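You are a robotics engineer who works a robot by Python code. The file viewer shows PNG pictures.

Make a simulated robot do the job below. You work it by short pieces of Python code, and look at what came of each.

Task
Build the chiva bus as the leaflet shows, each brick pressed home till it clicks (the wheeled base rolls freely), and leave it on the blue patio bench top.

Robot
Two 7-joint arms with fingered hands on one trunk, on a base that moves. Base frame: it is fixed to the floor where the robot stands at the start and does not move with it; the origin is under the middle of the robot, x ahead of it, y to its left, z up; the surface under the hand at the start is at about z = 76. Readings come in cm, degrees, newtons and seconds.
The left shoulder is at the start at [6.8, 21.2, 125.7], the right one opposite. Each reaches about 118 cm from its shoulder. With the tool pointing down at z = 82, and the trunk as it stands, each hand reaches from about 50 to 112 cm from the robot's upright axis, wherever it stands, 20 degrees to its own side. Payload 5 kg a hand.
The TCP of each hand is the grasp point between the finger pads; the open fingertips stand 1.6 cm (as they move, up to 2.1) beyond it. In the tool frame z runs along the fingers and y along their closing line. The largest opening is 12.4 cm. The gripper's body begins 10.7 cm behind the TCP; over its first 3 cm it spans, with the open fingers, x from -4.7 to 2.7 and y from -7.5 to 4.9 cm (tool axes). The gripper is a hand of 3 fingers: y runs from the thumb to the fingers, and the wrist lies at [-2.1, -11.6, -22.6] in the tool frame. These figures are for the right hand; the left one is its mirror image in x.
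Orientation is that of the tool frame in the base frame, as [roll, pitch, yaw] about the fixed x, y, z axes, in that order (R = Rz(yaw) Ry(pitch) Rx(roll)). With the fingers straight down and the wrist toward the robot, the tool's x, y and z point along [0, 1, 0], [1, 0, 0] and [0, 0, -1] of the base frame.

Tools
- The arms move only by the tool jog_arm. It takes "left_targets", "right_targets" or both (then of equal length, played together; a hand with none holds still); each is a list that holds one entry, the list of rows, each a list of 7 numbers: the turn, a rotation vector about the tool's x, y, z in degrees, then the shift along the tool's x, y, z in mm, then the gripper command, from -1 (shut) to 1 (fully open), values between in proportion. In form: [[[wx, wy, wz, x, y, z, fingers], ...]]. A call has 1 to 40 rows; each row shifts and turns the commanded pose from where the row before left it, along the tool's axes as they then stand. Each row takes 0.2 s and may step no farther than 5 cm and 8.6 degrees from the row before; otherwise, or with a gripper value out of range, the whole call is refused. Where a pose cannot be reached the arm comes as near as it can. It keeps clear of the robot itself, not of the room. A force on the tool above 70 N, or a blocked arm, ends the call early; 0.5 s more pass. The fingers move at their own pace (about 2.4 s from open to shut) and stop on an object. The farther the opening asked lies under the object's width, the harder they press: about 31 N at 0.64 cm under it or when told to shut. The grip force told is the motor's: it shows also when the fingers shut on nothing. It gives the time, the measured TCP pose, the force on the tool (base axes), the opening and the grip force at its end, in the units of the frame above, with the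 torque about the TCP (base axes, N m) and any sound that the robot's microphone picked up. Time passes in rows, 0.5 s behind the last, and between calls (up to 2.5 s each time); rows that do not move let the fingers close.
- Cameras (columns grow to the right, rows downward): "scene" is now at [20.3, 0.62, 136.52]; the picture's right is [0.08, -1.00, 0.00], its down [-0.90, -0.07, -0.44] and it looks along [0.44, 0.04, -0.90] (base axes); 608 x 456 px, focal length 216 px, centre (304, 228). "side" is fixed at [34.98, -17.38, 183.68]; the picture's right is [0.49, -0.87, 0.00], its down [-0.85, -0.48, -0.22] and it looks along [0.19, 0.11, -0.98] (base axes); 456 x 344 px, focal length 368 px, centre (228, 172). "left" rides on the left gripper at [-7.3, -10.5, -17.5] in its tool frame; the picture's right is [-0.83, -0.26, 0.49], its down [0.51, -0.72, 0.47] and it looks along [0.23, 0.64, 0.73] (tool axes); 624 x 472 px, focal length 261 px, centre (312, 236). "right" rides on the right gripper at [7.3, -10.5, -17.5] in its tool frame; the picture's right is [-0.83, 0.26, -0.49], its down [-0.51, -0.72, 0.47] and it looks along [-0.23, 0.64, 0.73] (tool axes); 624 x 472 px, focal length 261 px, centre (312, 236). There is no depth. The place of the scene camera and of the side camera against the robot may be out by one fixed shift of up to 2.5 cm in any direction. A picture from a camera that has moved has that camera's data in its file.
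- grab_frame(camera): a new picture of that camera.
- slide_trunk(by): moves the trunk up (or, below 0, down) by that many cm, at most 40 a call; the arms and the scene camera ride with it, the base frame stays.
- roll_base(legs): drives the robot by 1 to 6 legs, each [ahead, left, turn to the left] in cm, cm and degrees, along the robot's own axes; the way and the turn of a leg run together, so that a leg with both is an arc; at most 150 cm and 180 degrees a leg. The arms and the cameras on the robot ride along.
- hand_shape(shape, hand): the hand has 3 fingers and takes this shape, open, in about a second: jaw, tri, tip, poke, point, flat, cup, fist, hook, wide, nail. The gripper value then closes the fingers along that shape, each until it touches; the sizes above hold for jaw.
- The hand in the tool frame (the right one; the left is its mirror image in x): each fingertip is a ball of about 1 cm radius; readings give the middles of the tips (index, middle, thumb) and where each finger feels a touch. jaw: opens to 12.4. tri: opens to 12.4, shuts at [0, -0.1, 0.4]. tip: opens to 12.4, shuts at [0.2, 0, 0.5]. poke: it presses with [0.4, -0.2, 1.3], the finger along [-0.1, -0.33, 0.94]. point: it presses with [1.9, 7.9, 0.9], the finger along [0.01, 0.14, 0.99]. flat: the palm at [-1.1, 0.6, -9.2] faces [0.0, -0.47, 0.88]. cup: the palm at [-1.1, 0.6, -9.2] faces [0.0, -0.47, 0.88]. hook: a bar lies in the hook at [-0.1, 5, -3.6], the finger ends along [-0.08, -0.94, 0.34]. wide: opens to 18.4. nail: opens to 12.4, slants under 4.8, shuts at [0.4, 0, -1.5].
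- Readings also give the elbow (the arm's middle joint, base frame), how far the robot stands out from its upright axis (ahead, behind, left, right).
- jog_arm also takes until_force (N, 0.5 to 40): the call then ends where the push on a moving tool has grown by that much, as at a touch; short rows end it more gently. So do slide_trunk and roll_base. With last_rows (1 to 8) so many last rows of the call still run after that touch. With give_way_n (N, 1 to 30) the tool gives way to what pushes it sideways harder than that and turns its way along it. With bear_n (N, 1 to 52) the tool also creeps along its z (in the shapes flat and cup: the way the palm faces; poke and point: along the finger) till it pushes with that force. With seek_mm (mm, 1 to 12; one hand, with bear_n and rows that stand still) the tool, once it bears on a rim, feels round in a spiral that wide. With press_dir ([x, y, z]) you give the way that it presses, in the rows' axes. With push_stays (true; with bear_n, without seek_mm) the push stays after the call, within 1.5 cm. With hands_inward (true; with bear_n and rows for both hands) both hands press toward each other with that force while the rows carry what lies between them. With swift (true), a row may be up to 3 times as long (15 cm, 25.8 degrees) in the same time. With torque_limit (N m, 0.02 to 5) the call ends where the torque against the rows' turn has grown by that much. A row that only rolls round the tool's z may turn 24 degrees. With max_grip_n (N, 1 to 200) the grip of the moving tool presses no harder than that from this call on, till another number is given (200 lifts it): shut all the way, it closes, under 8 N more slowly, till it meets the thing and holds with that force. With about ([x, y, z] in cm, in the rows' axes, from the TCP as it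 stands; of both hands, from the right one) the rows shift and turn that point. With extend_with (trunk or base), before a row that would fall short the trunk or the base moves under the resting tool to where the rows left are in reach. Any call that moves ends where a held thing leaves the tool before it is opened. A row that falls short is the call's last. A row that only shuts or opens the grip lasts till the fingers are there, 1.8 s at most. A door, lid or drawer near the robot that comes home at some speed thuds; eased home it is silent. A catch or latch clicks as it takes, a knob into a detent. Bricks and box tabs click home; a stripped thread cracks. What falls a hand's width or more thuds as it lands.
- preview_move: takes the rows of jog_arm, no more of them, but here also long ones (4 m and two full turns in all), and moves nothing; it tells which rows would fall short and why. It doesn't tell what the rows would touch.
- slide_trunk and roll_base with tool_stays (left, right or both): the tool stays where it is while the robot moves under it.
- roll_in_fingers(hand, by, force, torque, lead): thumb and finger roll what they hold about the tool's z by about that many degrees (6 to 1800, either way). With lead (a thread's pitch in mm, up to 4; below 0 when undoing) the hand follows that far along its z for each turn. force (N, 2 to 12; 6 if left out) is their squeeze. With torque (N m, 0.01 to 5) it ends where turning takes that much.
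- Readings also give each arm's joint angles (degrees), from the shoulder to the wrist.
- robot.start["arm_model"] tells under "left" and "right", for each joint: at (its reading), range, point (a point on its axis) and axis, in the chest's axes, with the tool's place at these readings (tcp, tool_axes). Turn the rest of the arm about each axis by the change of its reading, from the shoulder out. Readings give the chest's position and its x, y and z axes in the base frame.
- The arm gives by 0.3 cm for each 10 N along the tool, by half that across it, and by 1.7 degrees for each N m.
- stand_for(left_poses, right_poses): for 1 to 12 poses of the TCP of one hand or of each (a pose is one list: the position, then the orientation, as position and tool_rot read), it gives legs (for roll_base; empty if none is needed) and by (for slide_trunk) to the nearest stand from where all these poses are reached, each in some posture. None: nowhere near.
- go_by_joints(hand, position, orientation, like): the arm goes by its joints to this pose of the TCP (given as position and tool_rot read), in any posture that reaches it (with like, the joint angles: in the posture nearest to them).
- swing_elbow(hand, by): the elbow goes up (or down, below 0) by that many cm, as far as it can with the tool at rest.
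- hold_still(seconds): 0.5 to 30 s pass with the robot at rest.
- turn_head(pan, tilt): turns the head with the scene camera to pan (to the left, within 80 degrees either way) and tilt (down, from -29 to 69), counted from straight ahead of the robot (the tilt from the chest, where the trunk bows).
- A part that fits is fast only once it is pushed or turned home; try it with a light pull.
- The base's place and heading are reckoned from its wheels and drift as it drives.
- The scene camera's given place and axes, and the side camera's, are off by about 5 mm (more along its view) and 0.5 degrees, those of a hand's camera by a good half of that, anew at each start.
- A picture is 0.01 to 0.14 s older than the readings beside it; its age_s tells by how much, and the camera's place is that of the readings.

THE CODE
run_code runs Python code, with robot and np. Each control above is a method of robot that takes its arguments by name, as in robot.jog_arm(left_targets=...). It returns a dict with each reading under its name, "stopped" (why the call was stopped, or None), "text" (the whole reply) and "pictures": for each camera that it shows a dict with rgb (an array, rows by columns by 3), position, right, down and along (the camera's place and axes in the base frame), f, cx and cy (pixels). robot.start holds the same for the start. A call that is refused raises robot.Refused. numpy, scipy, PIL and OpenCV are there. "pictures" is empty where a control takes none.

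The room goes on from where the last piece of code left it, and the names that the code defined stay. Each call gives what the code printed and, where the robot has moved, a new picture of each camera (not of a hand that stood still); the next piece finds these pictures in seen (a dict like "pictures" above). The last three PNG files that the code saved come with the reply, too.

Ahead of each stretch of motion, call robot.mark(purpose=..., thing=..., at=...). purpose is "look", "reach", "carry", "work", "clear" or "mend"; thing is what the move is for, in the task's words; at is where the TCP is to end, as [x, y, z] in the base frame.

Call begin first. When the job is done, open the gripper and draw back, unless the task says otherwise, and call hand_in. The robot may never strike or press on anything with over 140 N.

Request:
begin()

```text
The code runs in /workdir/runs/start0.
time: 0.0
left_position: [70.41, 5.78, 100.6]
left_tool_rot: [180.0, -0.1, 90.0]
left_force: [0.5, 0.1, 0.0]
left_torque: [0.03, 0.02, 0.0]
left_gripper_width: 12.34
left_grip_force: 0.1
left_shape: jaw
left_fingertips: [[-0.89, 7.14, 0.39], [1.59, 7.17, 0.5], [0.02, -7.2, 0.2]]
left_joint angles: [64.1, 13.3, -27.8, 117.8, 13.4, -112.3, 33.4]
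left_elbow: [38.09, 30.48, 90.9]
right_position: [66.58, -44.92, 104.14]
right_tool_rot: [-179.9, 0.1, 90.1]
right_force: [-0.6, -0.3, -0.4]
right_torque: [-0.02, 0.01, 0.0]
right_gripper_width: 12.39
right_grip_force: 0.0
right_shape: jaw
right_fingertips: [[0.86, 7.15, 0.42], [-1.56, 7.17, 0.54], [0.03, -7.2, 0.21]]
right_joint angles: [48.8, 51.6, 2.5, 116.3, 50.7, -94.8, 18.9]
right_elbow: [21.78, -58.61, 100.11]
trunk travel left (down, up): [-45.0, 11.3]
robot x, y, heading: [-0.17, -0.34, -0.0]
stands out: [80.0, 26.0, 38.7, 68.1]
chest position: [5.0, 0.05, 126.52]
chest axes: [[0.9013, 0.0, -0.4333], [0.0, 1.0, 0.0], [0.4333, 0.0, 0.9013]]
head pan, tilt: [4.7, 63.9]
at 0 s; pictures: scene, right, left, side
```

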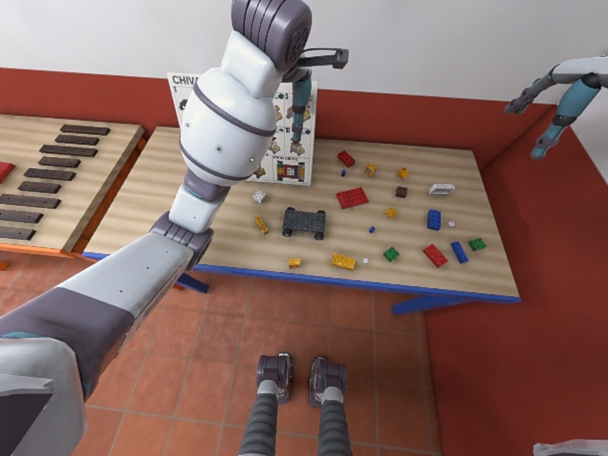

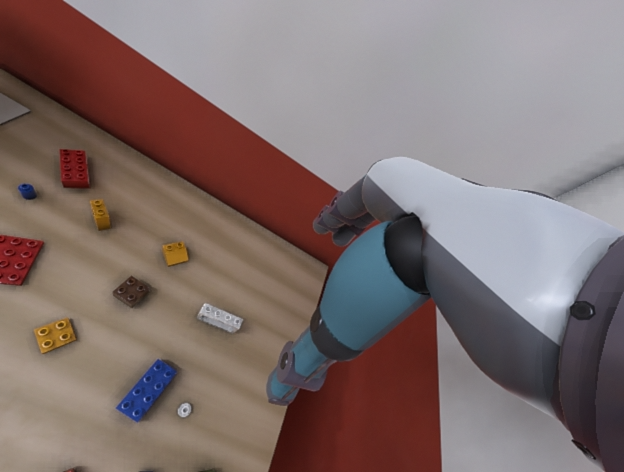

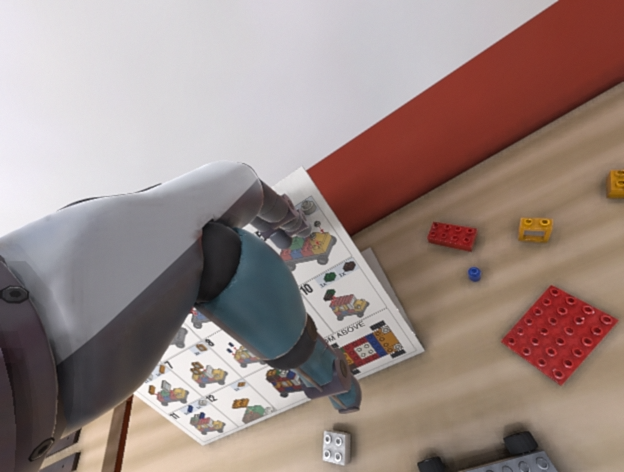

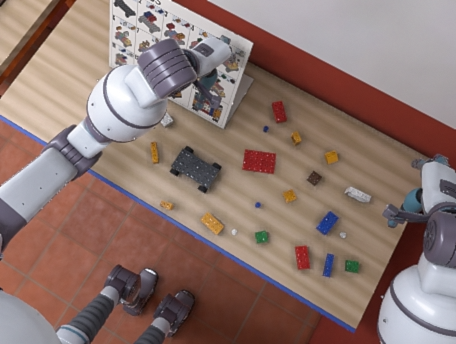

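```python
import numpy as np, cv2
from PIL import Image
S=robot.start
print([k for k in S.keys()])
P=S['pictures']
for k,v in P.items():
    print(k,{a:(b if a!='rgb' else b.shape) for a,b in v.items()})
print(S['arm_model'])
def up(img,box=None,s=3,name='a.png'):
    if box is not None:
        x0,y0,x1,y1=box; img=img[y0:y1,x0:x1]
    o=cv2.resize(np.asarray(img).astype(np.uint8),None,fx=s,fy=s,interpolation=cv2.INTER_CUBIC)
    Image.fromarray(o).save(name)
up(P['side']['rgb'],None,3,'side.png')
up(P['scene']['rgb'],(150,60,530,310),4,'scene.png')
up(P['left']['rgb'],(120,150,440,470),4,'left.png')
```

```text
['stopped', 'text', 'time', 'left_position', 'left_tool_rot', 'left_force', 'left_torque', 'left_gripper_width', 'left_grip_force', 'left_shape', 'left_fingertips', 'left_joint angles', 'left_elbow', 'right_position', 'right_tool_rot', 'right_force', 'right_torque', 'right_gripper_width', 'right_grip_force', 'right_shape', 'right_fingertips', 'right_joint angles', 'right_elbow', 'trunk travel left (down, up)', 'robot x, y, heading', 'stands out', 'chest position', 'chest axes', 'head pan, tilt', 'pictures', 'arm_model']
scene {'position': array([ 20.3 ,   0.62, 136.52]), 'right': array([ 0.0827, -0.9966,  0.    ]), 'down': array([-0.8952, -0.0743, -0.4394]), 'along': array([ 0.4379,  0.0363, -0.8983]), 'f': 215.7, 'cx': 304.0, 'cy': 228.0, 'age_s': 0.045, 'rgb': (456, 608, 3)}
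right {'position': array([ 56.04, -37.69, 121.72]), 'right': array([ 0.2612, -0.8301,  0.4926]), 'down': array([-0.7231, -0.5062, -0.47  ]), 'along': array([ 0.6395, -0.2334, -0.7325]), 'f': 261.1, 'cx': 312.0, 'cy': 236.0, 'age_s': 0.02, 'rgb': (472, 624, 3)}
left {'position': array([ 59.94,  -1.43, 118.14]), 'right': array([-0.2629, -0.8305, -0.4911]), 'down': array([-0.721 ,  0.5074, -0.472 ]), 'along': array([ 0.6411,  0.2301, -0.7321]), 'f': 261.1, 'cx': 312.0, 'cy': 236.0, 'age_s': 0.025, 'rgb': (472, 624, 3)}
side {'position': array([ 34.98, -17.38, 183.68]), 'right': array([ 0.4931, -0.8699,  0.    ]), 'down': array([-0.849 , -0.4812, -0.2183]), 'along': array([ 0.1899,  0.1076, -0.9759]), 'f': 368.3, 'cx': 228.0, 'cy': 172.0, 'age_s': 0.021, 'rgb': (344, 456, 3)}
{'left': {'at': [64.1, 13.25, -27.84, 117.83, 13.39, -112.28, 33.38], 'range': [[-66.0, 170.0], [-23.0, 147.0], [-147.0, 147.0], [2.0, 144.0], [-164.0, 164.0], [-115.0, 115.0], [-172.0, 172.0]], 'point': [[2.0, 12.79, 0.0], [2.0, 21.17, 0.0], [14.57, 24.46, -6.1], [45.62, 30.51, -17.65], [49.47, 23.28, -5.58], [50.0, 7.99, 20.26], [54.89, 7.99, 17.73]], 'axis': [[0.0, -1.0, 0.0], [0.4368, 0.0, 0.8996], [-0.8756, -0.2292, 0.4251], [-0.0216, -0.8607, -0.5087], [-0.018, 0.509, -0.8606], [-0.2526, -0.8351, -0.4887], [-0.8883, 0.0, 0.4592]], 'slides': [False, False, False, False, False, False, False], 'tcp': [70.21, 5.86, 4.95], 'tool_axes': [[0.0, 1.0, -0.0001], [0.9013, 0.0001, 0.4331], [0.4331, 0.0, -0.9013]]}, 'right': {'at': [48.83, 51.65, 2.55, 116.33, 50.74, -94.81, 18.95], 'range': [[-66.0, 170.0], [-23.0, 147.0], [-147.0, 147.0], [2.0, 144.0], [-164.0, 164.0], [-115.0, 115.0], [-172.0, 172.0]], 'point': [[2.0, -12.8, 0.0], [2.0, -21.17, 0.0], [8.7, -32.43, -5.86], [26.61, -58.79, -16.76], [34.19, -56.79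, -4.46], [44.96, -47.09, 21.84], [49.85, -47.09, 19.31]], 'axis': [[0.0, -1.0, 0.0], [-0.6583, 0.0, -0.7528], [0.4671, -0.7842, -0.4085], [-0.619, -0.6199, 0.4822], [0.3587, 0.3231, 0.8758], [0.1491, -0.946, 0.2879], [0.8881, 0.0002, -0.4596]], 'slides': [False, False, False, False, False, False, False], 'tcp': [65.16, -44.95, 6.52], 'tool_axes': [[0.0001, 1.0, 0.0006], [0.9015, -0.0003, 0.4327], [0.4327, 0.0005, -0.9015]]}}
at 0 s; pictures: side.png, scene.png, left.png
```

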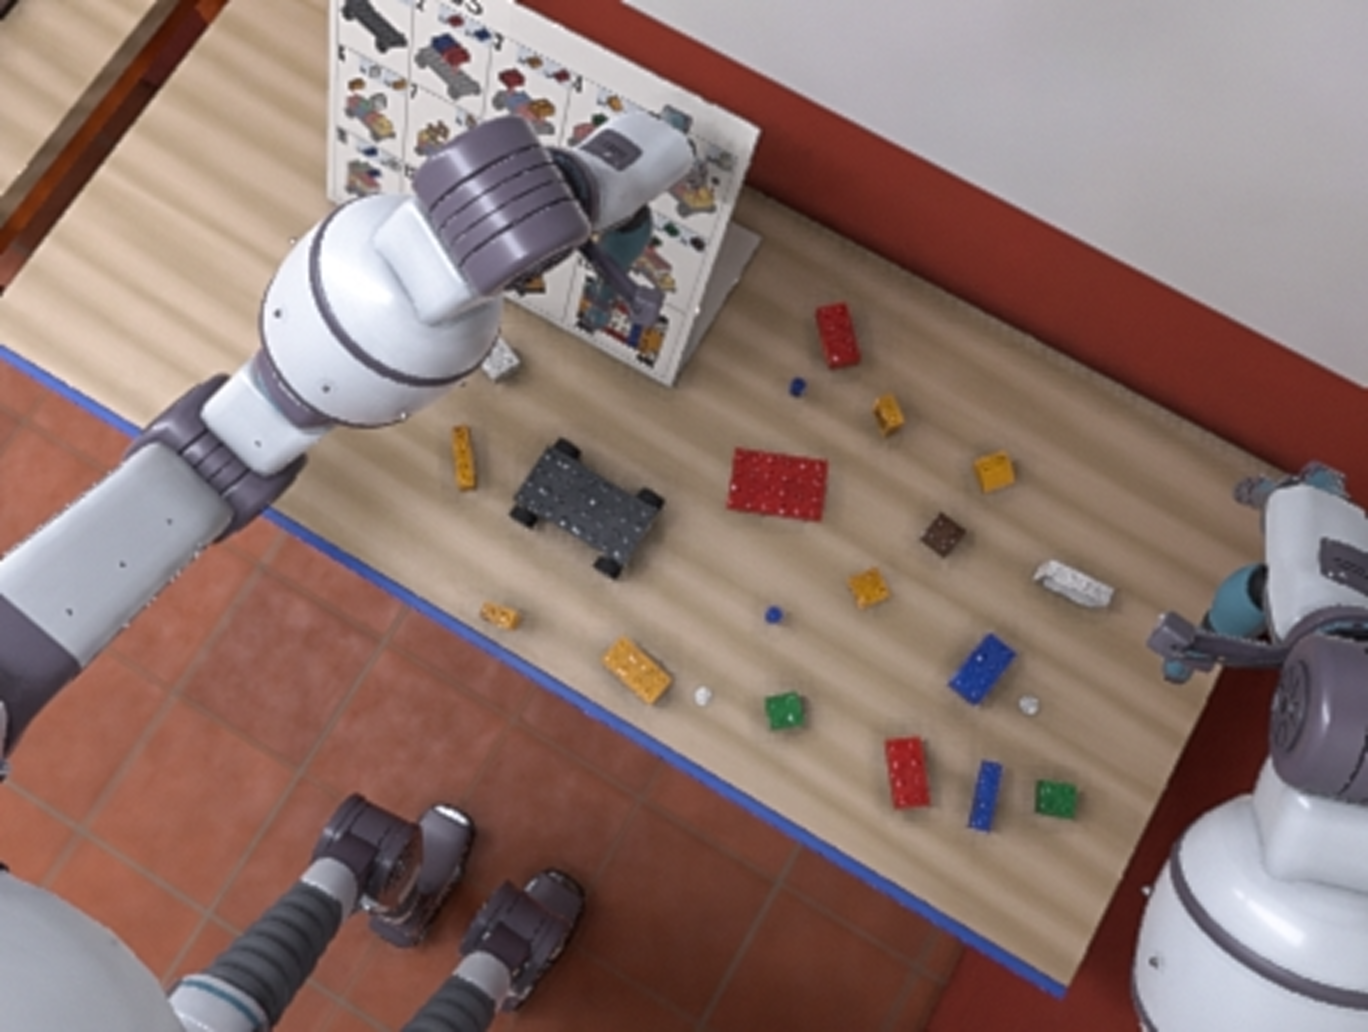

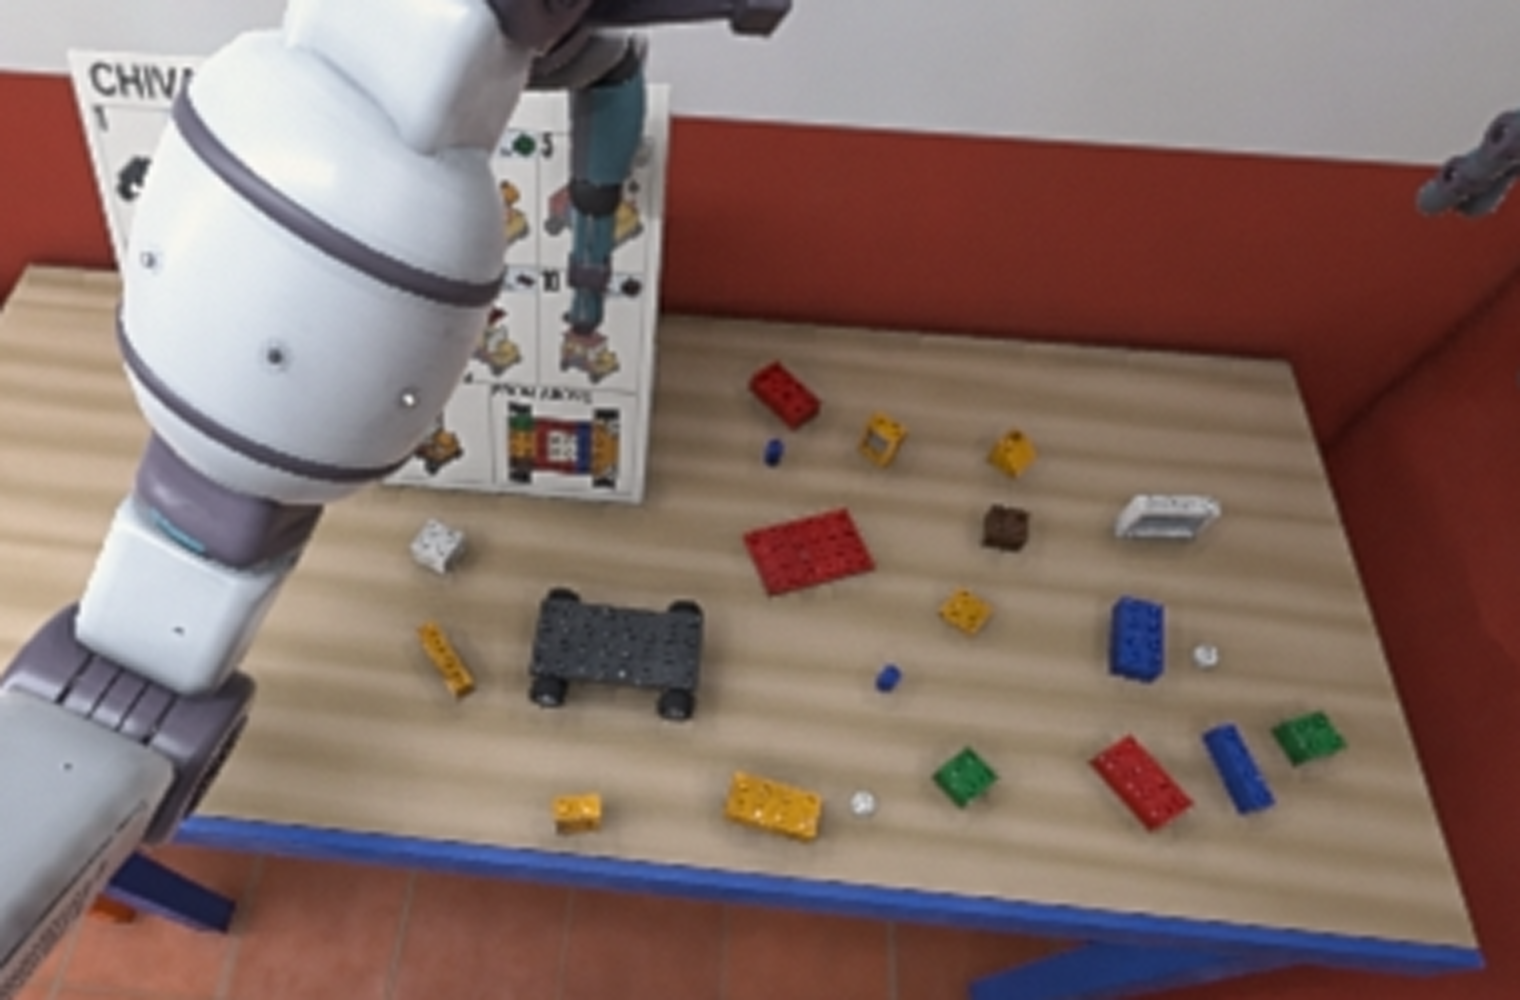

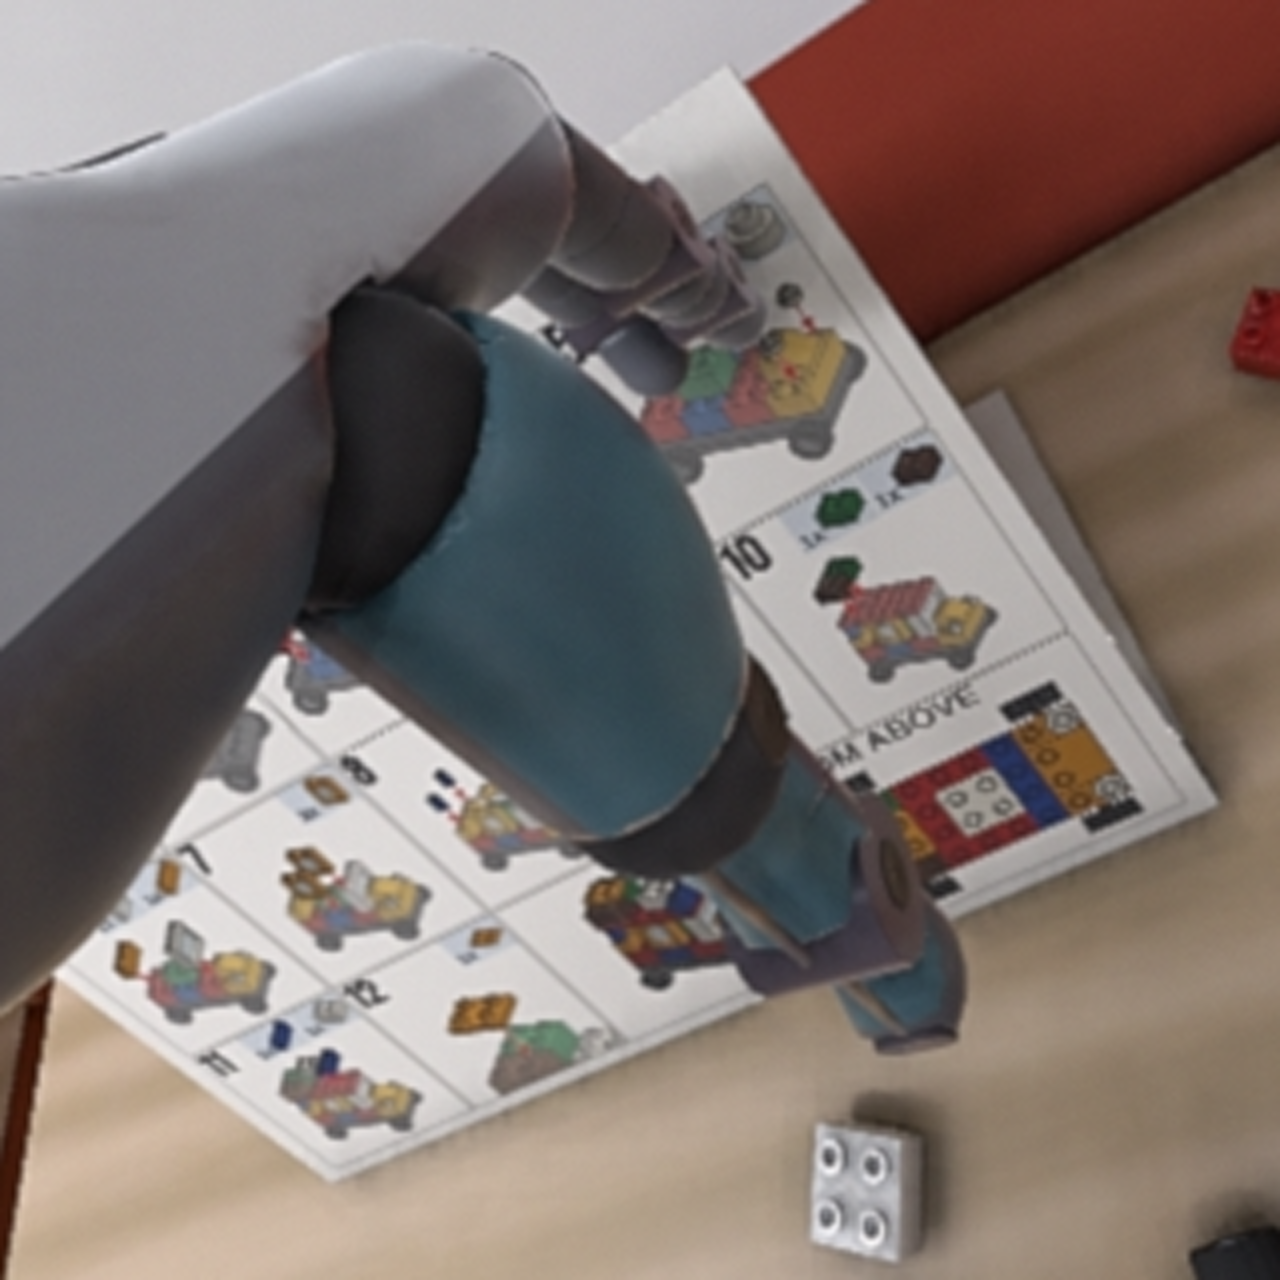

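```python
from scipy.spatial.transform import Rotation as Rot
np.set_printoptions(precision=2,suppress=True,linewidth=160)
def ray(c,u,v):
    d=np.array(c['along'])+np.array(c['right'])*(u-c['cx'])/c['f']+np.array(c['down'])*(v-c['cy'])/c['f']
    return np.array(c['position'],float),d/np.linalg.norm(d)
def onz(c,u,v,z):
    o,d=ray(c,u,v); return o+d*(z-o[2])/d[2]
def proj(c,p):
    p=np.asarray(p,float)-np.array(c['position'])
    z=p@np.array(c['along'])
    return np.stack([c['cx']+c['f']*(p@np.array(c['right']))/z,c['cy']+c['f']*(p@np.array(c['down']))/z],-1)
def tri(obs):
    A=np.zeros((3,3));b=np.zeros(3)
    for c,u,v in obs:
        o,d=ray(c,u,v);M=np.eye(3)-np.outer(d,d);A+=M;b+=M@o
    p=np.linalg.solve(A,b)
    return p,[np.round(proj(c,p)-[u,v],1).tolist() for c,u,v in obs]
P0=P
sc,sd,lc,rc=P['scene'],P['side'],P['left'],P['right']
# leaflet corners
print('BR',tri([(sc,150+642/4,60+503/4),(sd,671/3,386/3),(lc,120+1219/4,150+802/4)]))
print('TR',tri([(sc,150+670/4,60+86/4),(sd,759/3,130/3),(lc,120+729/4,150+66/4)]))
print('BL',tri([(sd,329/3,199/3),(lc,120+333/4,150+1181/4)]))
print('blue round',tri([(sc,150+773/4,60+452/4),(sd,797/3,386/3),(lc,474,274),(rc,27,191)]))
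print('blue round LR',tri([(lc,474,274),(rc,27,191)]))
print('red LR',tri([(lc,452,235),(rc,74,167)]))
print('white',tri([(sc,150+438/4,60+546/4),(lc,336,447)]))
for n,(u,v) in dict(FR=(520,297),BRt=(472,150),FL=(84,253),BLt=(157,127)).items(): print(n,onz(sc,u,v,76))
for n,(u,v) in dict(base=(304,222),redplate=(352,198),yel=(343,261),green=(477,244)).items(): print(n,onz(sc,u,v,77.5))
for n,(u,v) in dict(base=(196,169),redplate=(259,161),yel=(212,223),green=(352,266)).items(): print(n,onz(sd,u,v,77.5))
```

```text
BR (array([67.9 ,  2.39, 73.87]), [[-0.4, -0.3], [1.2, 0.3], [-0.7, 1.8]])
TR (array([ 82.43,   2.13, 101.71]), [[-0.1, -2.5], [1.0, 0.2], [2.0, 5.8]])
BL (array([67.94, 45.19, 75.03]), [[0.2, -0.7], [0.5, 1.3]])
blue round (array([73.76, -9.05, 76.04]), [[-0.1, -2.3], [0.9, -0.3], [-1.1, 3.6], [-0.3, 5.0]])
blue round LR (array([73.86, -9.27, 77.22]), [[-0.4, -0.6], [-0.6, 0.6]])
red LR (array([ 80.61, -10.31,  77.61]), [[-0.5, -0.7], [-0.6, 0.7]])
white (array([61.18, 19.47, 74.83]), [[-0.4, -0.2], [1.1, 0.0]])
FR [ 33.95 -56.79  76.  ]
BRt [ 87.91 -57.74  76.  ]
FL [36.23 67.19 76.  ]
BLt [90.27 66.18 76.  ]
base [51.13  3.18 77.5 ]
redplate [ 61.25 -11.73  77.5 ]
yel [39.61 -8.87 77.5 ]
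green [ 48.06 -48.11  77.5 ]
base [51.76  3.01 77.5 ]
redplate [ 63.1  -12.04  77.5 ]
yel [40.35 -9.07 77.5 ]
green [ 49.31 -49.09  77.5 ]
at 0 s; pictures: none, as the robot has not moved
```

```python
def RM(rpy): return Rot.from_euler('xyz',rpy,degrees=True).as_matrix()
def RPY(R): return Rot.from_matrix(R).as_euler('xyz',degrees=True)
def Rz(a): return Rot.from_euler('z',a,degrees=True).as_matrix()
def Ry(a): return Rot.from_euler('y',a,degrees=True).as_matrix()
def Rx(a): return Rot.from_euler('x',a,degrees=True).as_matrix()
RD=np.array([[0,1,0],[1,0,0],[0,0,-1.]]).T
CAM={}
for h in('left','right'):
    R=RM(S[h+'_tool_rot']);p=np.array(S[h+'_position']);c=P0[h]
    CAM[h]=dict(t=R.T@(c['position']-p),R=R.T@np.stack([c['right'],c['down'],c['along']],1))
    print(h,CAM[h])
def camat(h,p,R):
    M=R@CAM[h]['R']
    return dict(position=np.array(p)+R@CAM[h]['t'],right=M[:,0],down=M[:,1],along=M[:,2],f=261.1,cx=312.,cy=236.)
print('TR with z',tri([(sc,150+670/4,60+86/4),(sd,759/3,130/3)]),tri([(sc,150+642/4,60+503/4),(sd,671/3,386/3)]))
LB=np.array([68.2,2.5,76.2]);Lu=np.array([0,1,0.]);Lv=np.array([14.3,0,27.5]);LH=np.linalg.norm(Lv);Lv/=LH;Ln=np.array([-Lv[2],0,Lv[0]])
mask=np.zeros((472,624),np.uint8)
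cv2.fillPoly(mask,[np.array([(0,230),(150,185),(230,158),(275,185),(320,220),(325,320),(365,400),(350,420),(290,370),(200,315),(120,410),(60,472),(0,472)])],1)
gu,gv=np.meshgrid(np.linspace(1.5,41.5,16),np.linspace(1.5,27,10))
G=LB+gu.reshape(-1,1)*Lu+gv.reshape(-1,1)*Lv
def res(p,R):
    c=camat('left',p,R);q=proj(c,G);a=(proj(c,G+.1*Lu)-q)*10;b=(proj(c,G+.1*Lv)-q)*10
    J=np.stack([a,b],-1);s=np.linalg.svd(J,compute_uv=False)
    r=s[:,1]**.7*s[:,0]**.3
    ok=(q[:,0]>3)&(q[:,0]<620)&(q[:,1]>3)&(q[:,1]<468)&((G-c['position'])@c['along']>1)
    qi=np.clip(q,0,[623,471]).astype(int);ok&=mask[qi[:,1],qi[:,0]]==0
    return r*ok
HP=np.array([[x,y,z] for x in(-3.1,3.7) for y,z in((9.1,1.5),(-8.3,1.5),(9.1,-6),(4.9,-12),(-8,-12))])
def clear(p,R):
    Q=p+HP@R.T
    return min(((Q-LB)@Ln).min(),Q[:,2].min()-79)
from scipy.optimize import differential_evolution
def pose(x): return np.array(x[:3]),Rz(x[3])@Ry(x[4])@Rx(x[5])@RD
def obj(x,n):
    r=0;pen=0
    for i in range(n):
        p,R=pose(x[6*i:6*i+6]);r=np.maximum(r,res(p,R));pen+=max(0,3-clear(p,R))
    return -np.mean(np.sqrt(np.minimum(r,20)))+pen
bd=[(45,75),(5,60),(82,110),(-20,70),(-25,20),(-20,20)]
for n in(1,2):
    o=differential_evolution(obj,bd*n,args=(n,),maxiter=120,popsize=10,seed=1,polish=False)
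    print(n,o.x,o.fun)
    r=0
    for i in range(n): r=np.maximum(r,res(*pose(o.x[6*i:6*i+6])))
    print(r.reshape(10,16)[::-1,::-1].round(0))
```

```text
left {'t': array([ -7.18, -10.47, -17.55]), 'R': array([[-0.83,  0.51,  0.23],
       [-0.26, -0.72,  0.64],
       [ 0.49,  0.47,  0.73]])}
right {'t': array([  7.22, -10.56, -17.57]), 'R': array([[-0.83, -0.5 , -0.23],
       [ 0.26, -0.72,  0.64],
       [-0.49,  0.47,  0.73]])}
TR with z (array([ 82.68,   2.29, 101.02]), [[-0.8, -0.4], [0.7, 0.7]]) (array([67.55,  2.45, 74.36]), [[-0.6, -0.3], [0.5, 0.6]])
1 [ 52.97  21.86  94.46  45.98  10.61 -13.21] -2.6707028996300344
[[ 7.  7.  8.  8.  9.  9. 10. 11. 11. 12. 13. 14. 15. 16.  0.  0.]
 [ 7.  7.  7.  8.  8.  9.  9. 10. 10. 11. 12. 12. 13. 14. 15.  0.]
 [ 6.  6.  7.  7.  8.  8.  9.  9. 10. 10. 11. 11. 12. 12. 13.  0.]
 [ 6.  6.  6.  7.  7.  8.  8.  8.  9.  9. 10. 10. 11. 11. 12. 12.]
 [ 5.  6.  6.  6.  7.  7.  7.  8.  8.  9.  9.  9. 10. 10. 11. 11.]
 [ 5.  5.  6.  6.  6.  7.  7.  7.  8.  8.  8.  9.  9.  9. 10. 10.]
 [ 5.  5.  5.  5.  6.  6.  6.  7.  7.  7.  8.  8.  8.  8.  9.  9.]
 [ 5.  5.  5.  5.  5.  6.  6.  6.  6.  7.  7.  7.  7.  8.  8.  8.]
 [ 4.  4.  5.  5.  5.  5.  5.  6.  6.  6.  6.  7.  7.  7.  7.  8.]
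 [ 0.  0.  4.  5.  5.  5.  5.  5.  6.  6.  6.  6.  6.  7.  7.  7.]]
2 [ 66.11  41.39  89.74  57.63 -23.95 -19.63  64.58  21.57  89.92  42.8  -23.09 -16.1 ] -3.4032983356892914
[[ 8. 10. 11. 13. 15. 17. 21.  8.  9.  9. 10. 12. 13. 14. 16. 18.]
 [ 8.  9. 11. 12. 14. 17. 20.  8.  9.  9. 10. 11. 13. 14. 16. 18.]
 [ 8.  9. 11. 12. 14. 16. 19.  8.  8.  9. 10. 11. 13. 14. 16. 18.]
 [ 8.  9. 11. 12. 14. 16. 19.  8.  8.  9. 10. 11. 12. 14. 15. 17.]
 [ 8.  9. 10. 12. 13. 15. 18.  8.  8.  9. 10. 11. 12. 14. 15. 17.]
 [ 8.  9. 10. 11. 13. 15. 17. 20.  8.  9. 10. 11. 12. 13. 15. 17.]
 [ 7.  8.  9. 11. 12. 14. 16. 19.  8.  9. 10. 11. 12. 13. 14. 16.]
 [ 7.  8.  9. 10. 12. 13. 15. 18.  8.  9.  9. 10. 11. 12. 14. 16.]
 [ 7.  8.  9. 10. 11. 13. 15. 17.  8.  8.  9. 10. 11. 12. 13. 15.]
 [ 7.  7.  8.  9. 11. 12. 14.  7.  7.  8.  9. 10. 11. 12. 13. 15.]]
at 0 s; pictures: none, as the robot has not moved
```

```python
from scipy.spatial.transform import Slerp
print('wall floor',onz(sc,425,315,0),onz(sc,441,456,0),onz(sd,318,312,0))
ST={'r':S}
GRIP={'left':1.,'right':1.}
def cur(h):
    r=ST['r'];return np.array(r[h+'_position'],float),RM(r[h+'_tool_rot'])
def upd(r):
    ST['r']={**ST['r'],**r};return r
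def brief(r,hs=('left','right')):
    print('t',r.get('time'),'stopped',r.get('stopped'))
    for h in hs:
        if h+'_position' in r:
            print(h,r[h+'_position'],r[h+'_tool_rot'],'F',r[h+'_force'],'T',r[h+'_torque'],'w',r[h+'_gripper_width'],'gf',r[h+'_grip_force'],'q',r[h+'_joint angles'])
    known=('left_','right_','time','trunk travel','robot x','stands out','chest','head pan')
    for l in r['text'].split('\n'):
        if not l.startswith(known) or 'touch' in l: print('  |',l)
def rows_from(p0,R0,poses,grips):
    rows=[];p,R=np.array(p0,float),R0
    for (pn,Rn),g in zip(poses,grips):
        w=Rot.from_matrix(R.T@Rn).as_rotvec(degrees=True);d=R.T@(pn-p)*10
        rows.append([float(x) for x in(*w,*d,g)]);p,R=np.array(pn,float),Rn
    return rows
def path(p0,R0,wps,step=3.5,astep=7.,n=None,round_=2.0):
    # wps: list of (p,R); polyline with rounded corners, eased ends
    Ps=[np.array(p0,float)]+[np.array(w[0],float) for w in wps];Rs=[R0]+[w[1] for w in wps]
    c=[0.]
    for i in range(1,len(Ps)):
        a=Rot.from_matrix(Rs[i-1].T@Rs[i]).magnitude()*180/np.pi
        c.append(c[-1]+max(np.linalg.norm(Ps[i]-Ps[i-1])/step,a/astep,1e-3))
    c=np.array(c);N=n or max(1,int(np.ceil(c[-1]))+(1 if c[-1]>1.5 else 0))
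    if N>=3:
        w=np.ones(N);w[0]=.6;w[-1]=.45
    else: w=np.ones(N)
    s=np.cumsum(w)/w.sum()*c[-1];s[-1]=c[-1]
    sl=Slerp(c,Rot.from_matrix(Rs));Pa=np.array(Ps)
    out=[]
    for k,t in enumerate(s):
        t=min(t,c[-1])
        out.append((np.array([np.interp(t,c,Pa[:,j]) for j in range(3)]),sl(t).as_matrix()))
    return out
def mkrows(h,wps,grip=None,start=None,**k):
    p0,R0=start or cur(h);ps=path(p0,R0,wps,**k)
    g=GRIP[h] if grip is None else grip
    gs=[g]*len(ps) if np.isscalar(g) else list(g)
    return rows_from(p0,R0,ps,gs)
def prev(h,wps,**k):
    r=robot.preview_move(**{h+'_targets':[mkrows(h,wps,**k)]});print(r['text']);return r
def jog(h,rows,show=True,**k):
    r=upd(robot.jog_arm(**{h+'_targets':[rows]},**k));GRIP[h]=rows[-1][6]
    if show: brief(r,(h,))
    return r
def go(h,wps,grip=None,step=3.5,astep=7.,n=None,show=True,**k):
    return jog(h,mkrows(h,wps,grip,step=step,astep=astep,n=n),show,**k)
V1=pose([63.5,19,90,42,-22,-16]);V2=pose([63.5,30,90,42,-22,-16]);V3=pose([63.5,41,90,42,-22,-16])
for V in(V1,V2,V3): print(clear(*V),V[0]+V[1]@np.array([2.1,-11.6,-22.6]))
print(np.maximum(np.maximum(res(*V1),res(*V2)),res(*V3)).reshape(10,16)[::-1,::-1].round(0))
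r=prev('left',[V1,V2,V3]);print(r.keys())
```

```text
wall floor [ 35.94 -69.54   0.  ] [-25.36 -67.02   0.  ] [ 32.84 -67.32   0.  ]
4.135405046324707 [ 44.1   12.63 105.26]
4.135405046324707 [ 44.1   23.63 105.26]
4.135405046324707 [ 44.1   34.63 105.26]
[[ 8.  9. 10. 11. 12. 13. 14. 16. 11. 13. 14. 16. 11. 13. 14. 16.]
 [ 8.  9. 10. 10. 11. 13. 14. 16. 11. 13. 14. 16. 18. 12. 14. 15.]
 [ 8.  9.  9. 10. 11. 13. 14. 15. 11. 12. 14. 15. 17. 12. 14. 15.]
 [ 8.  9.  9. 10. 11. 12. 14. 15. 17. 12. 13. 15. 17. 12. 13. 15.]
 [ 8.  8.  9. 10. 11. 12. 13. 15. 17. 12. 13. 15. 16. 12. 13. 14.]
 [ 8.  8.  9. 10. 11. 12. 13. 14. 16. 12. 13. 14. 16. 12. 13. 14.]
 [ 7.  8.  9. 10. 11. 11. 13. 14. 16. 11. 12. 14. 15. 11. 12. 14.]
 [ 7.  8.  9.  9. 10. 11. 12. 14. 15. 11. 12. 13. 15. 11. 12. 13.]
 [ 7.  8.  8.  9. 10. 11. 12. 13. 15. 11. 12. 13. 14. 11. 12. 13.]
 [ 7.  7.  8.  9. 10. 10. 11. 13. 14. 10. 11. 12. 14. 10. 11. 12.]]
every row is in reach
left fingertips at the last pose, as now bent (base frame): [[69.1, 44.8, 92.5], [67.7, 46.7, 91.7], [58.6, 36.6, 87.1]]
dict_keys(['stopped', 'text', 'every row is in reach', 'left fingertips at the last pose, as now bent (base frame)', 'pictures'])
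at 0 s; pictures: scene, side
```

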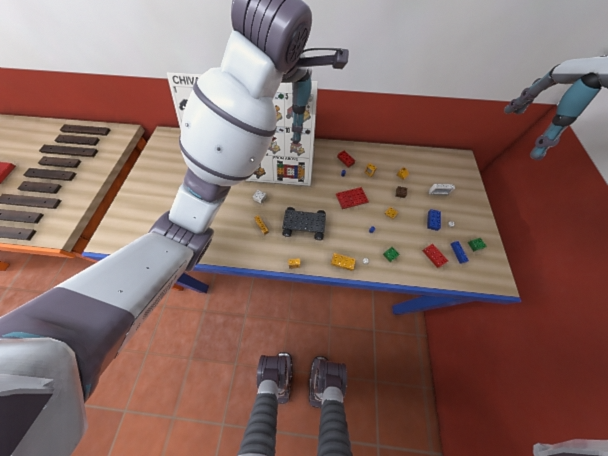

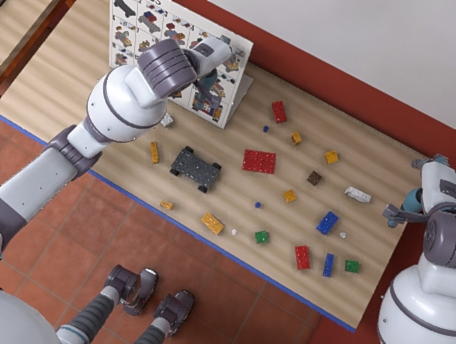

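```python
p0,R0=cur('left')
W=[(np.array([66,10,98.]),pose([0,0,0,14,-7,-5])[1]),V1]
print([round(clear(*q),1) for q in path(p0,R0,W)])
robot.mark(purpose='look',thing='leaflet',at=list(V1[0]))
r=go('left',W)
print(r['left_elbow'],r['chest position'],r['pictures'].keys())
```

```text
[np.float64(1.2), np.float64(2.3), np.float64(3.4), np.float64(3.3), np.float64(3.4), np.float64(3.7), np.float64(4.0), np.float64(4.1)]
t 2.1 stopped None
left [63.52, 18.97, 89.91] [157.2, 15.2, 125.8] F [0.5, 0.0, 0.6] T [0.04, 0.02, 0.0] w 12.34 gf 0.0 q [33.5, 22.2, -27.0, 133.0, -27.0, -93.6, 67.6]
  | left joints allow a turn about the tool's z of: [330.0, -80.0]
[15.9, 37.77, 81.77] [5.0, 0.05, 126.52] dict_keys([])
at 2 s; pictures: scene, left, side
```

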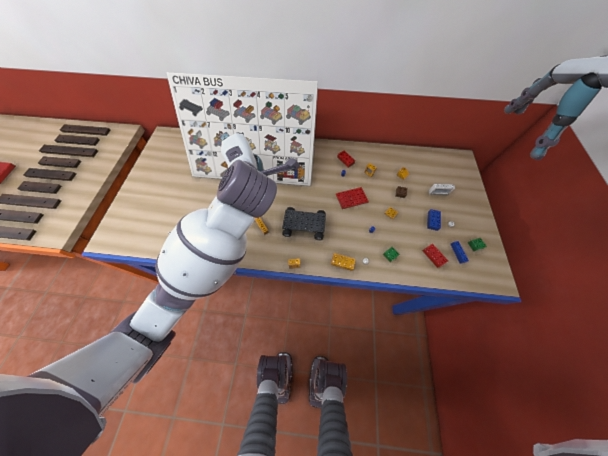

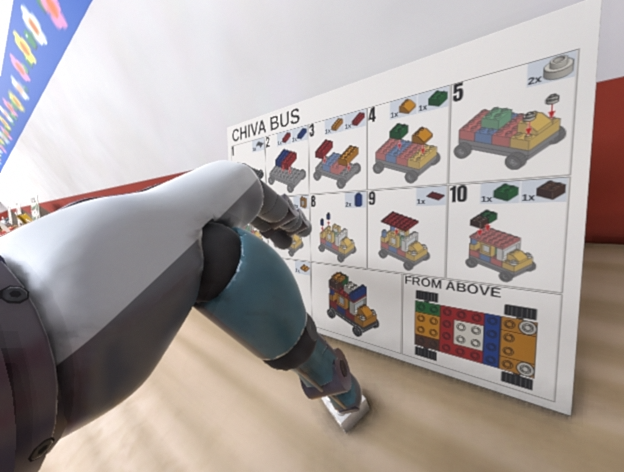

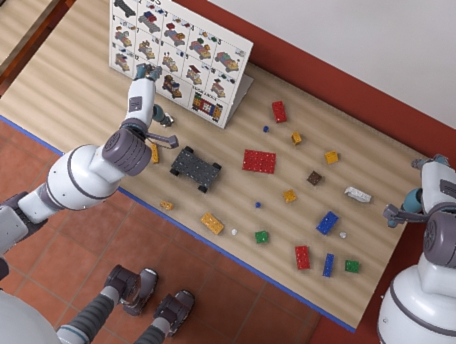

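```python
def grab(cam,n=1):
    cs=[]
    for i in range(n):
        r=robot.grab_frame(camera=cam);cs.append(r['pictures'][cam])
    c=dict(cs[-1]);c['rgb']=np.mean([x['rgb'].astype(np.float32) for x in cs],0);return c
L1=grab('left',4)
print(ST['r']['time'],L1['position'])
print('TR',tri([(L1,601,-3),(lc,120+729/4,150+66/4)]),'BR',tri([(L1,571.5,415),(lc,120+1219/4,150+802/4)]))
def rect(c,u0,u1,v0,v1,ppc=50):
    # u from the leaflet's right edge (to the left), v upward
    uu,vv=np.meshgrid(np.arange(u0,u1,-1/ppc),np.arange(v1,v0,-1/ppc))
    Q=LB+uu[...,None]*Lu+vv[...,None]*Lv
    q=proj(c,Q).astype(np.float32)-.5
    return np.clip(cv2.remap(c['rgb'].astype(np.float32),q[...,0],q[...,1],cv2.INTER_LANCZOS4),0,255)
def sv(im,name): Image.fromarray(np.clip(im,0,255).astype(np.uint8)).save(name)
sv(rect(L1,28,-1,17,29,50),'a.png');sv(rect(L1,28,-1,7,20,50),'b.png');sv(rect(L1,28,-1,-2,10,50),'c.png')
```

```text
2.1 [ 52.4    6.18 103.65]
TR (array([ 82.51,   1.95, 102.39]), [[-0.0, 0.0], [-0.0, 0.0]]) BR (array([67.53,  1.95, 76.85]), [[0.2, 0.1], [-0.1, 0.0]])
at 2 s; pictures: a.png, b.png, c.png
```

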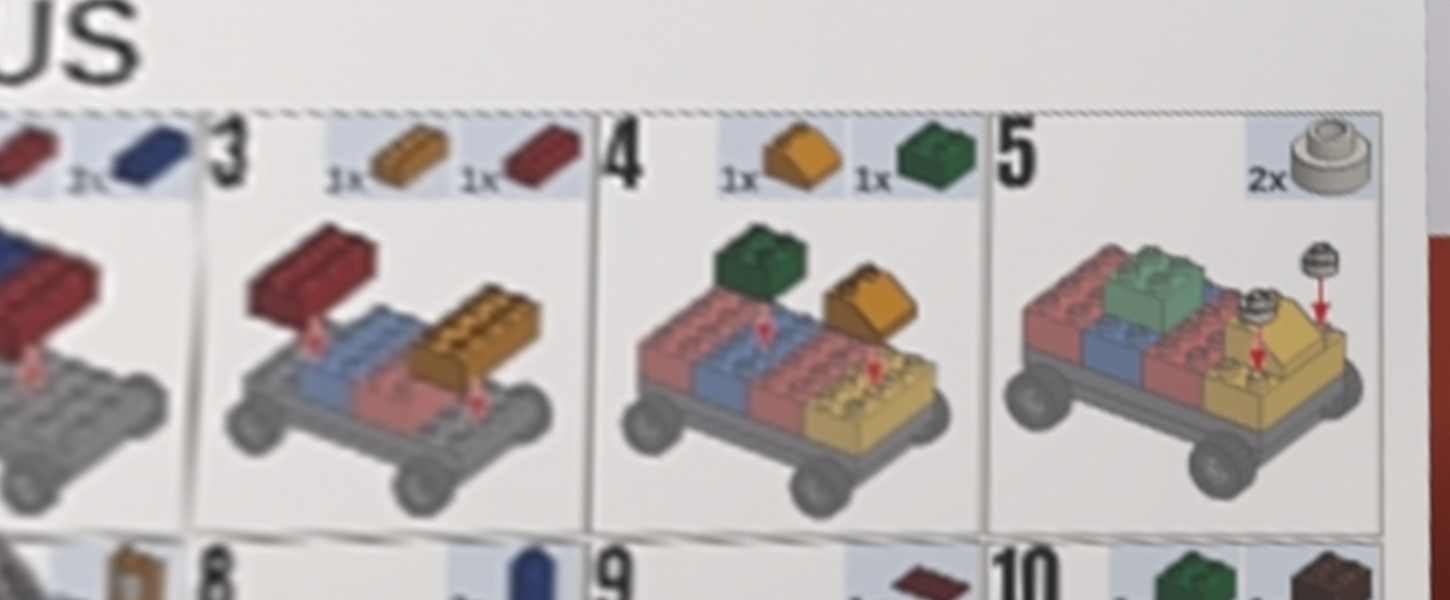

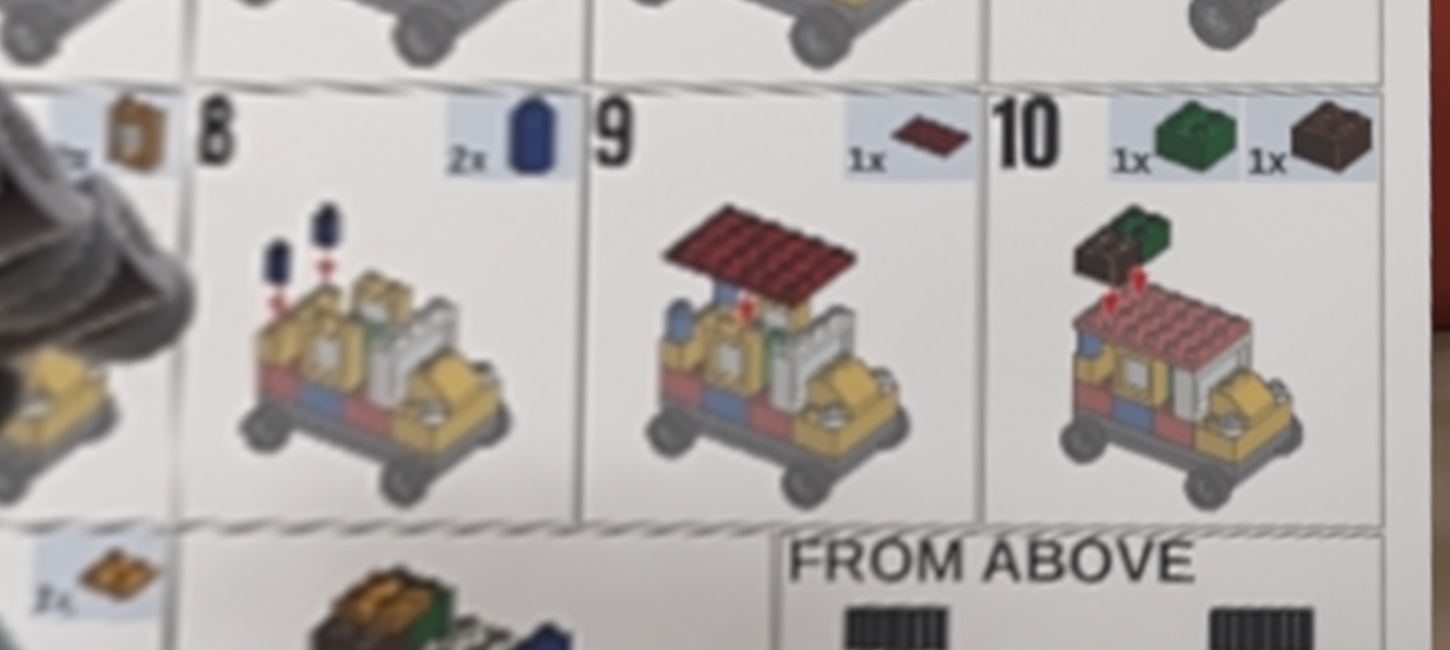

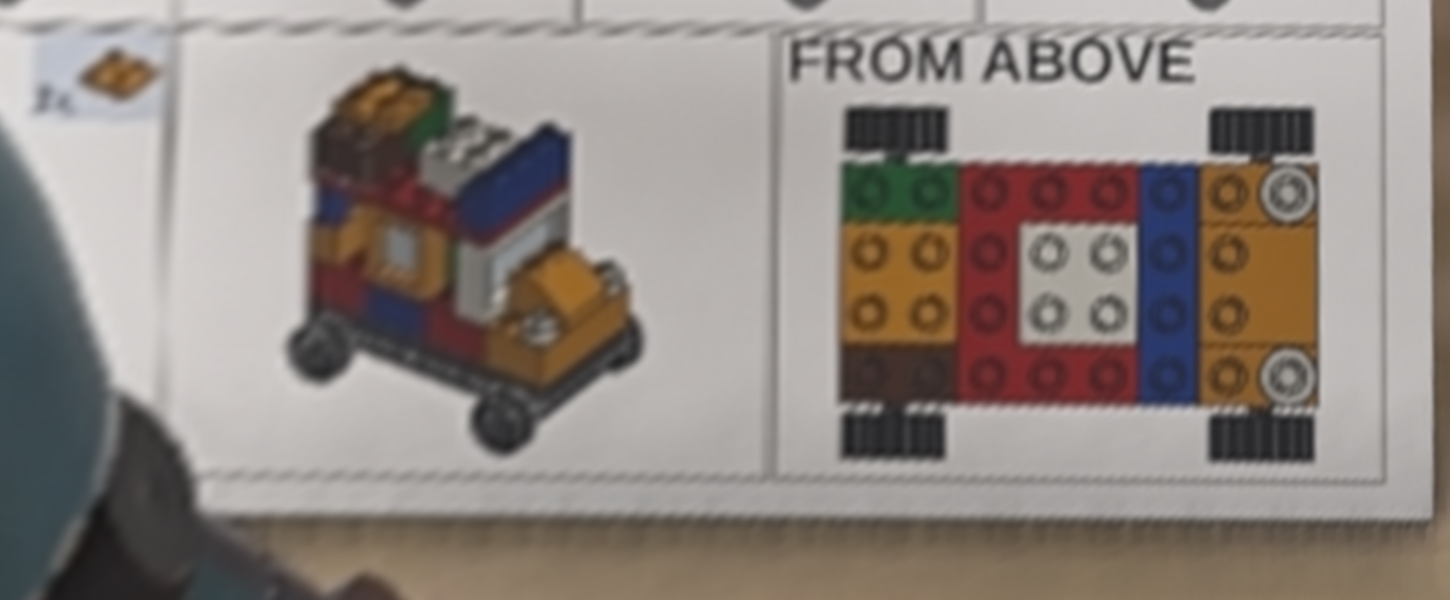

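```python
LB=np.array([67.5,1.95,76.85]);Lv=np.array([82.51-67.53,0,102.39-76.85]);Lv/=np.linalg.norm(Lv);Ln=np.array([-Lv[2],0,Lv[0]])
V3=pose([63.5,40,90,42,-22,-16]);print(clear(*V3))
robot.mark(purpose='look',thing='leaflet',at=list(V3[0]))
r=go('left',[V3])
L2=grab('left',4)
sv(rect(L2,43,17,16,28,55),'a.png');sv(rect(L2,43,17,7,18,55),'b.png');sv(rect(L2,43,17,-1,9,55),'c.png')
```

```text
4.044225031802824
t 4.1 stopped None
left [63.49, 40.13, 90.05] [157.1, 14.7, 125.6] F [-0.3, 1.2, -0.9] T [0.0, 0.03, 0.02] w 12.34 gf 0.0 q [20.6, 40.2, -1.9, 131.7, -3.9, -77.0, 68.1]
  | left joints allow a turn about the tool's z of: [70.0, -120.0]
at 4 s; pictures: scene, left, side, a.png, b.png, c.png
```

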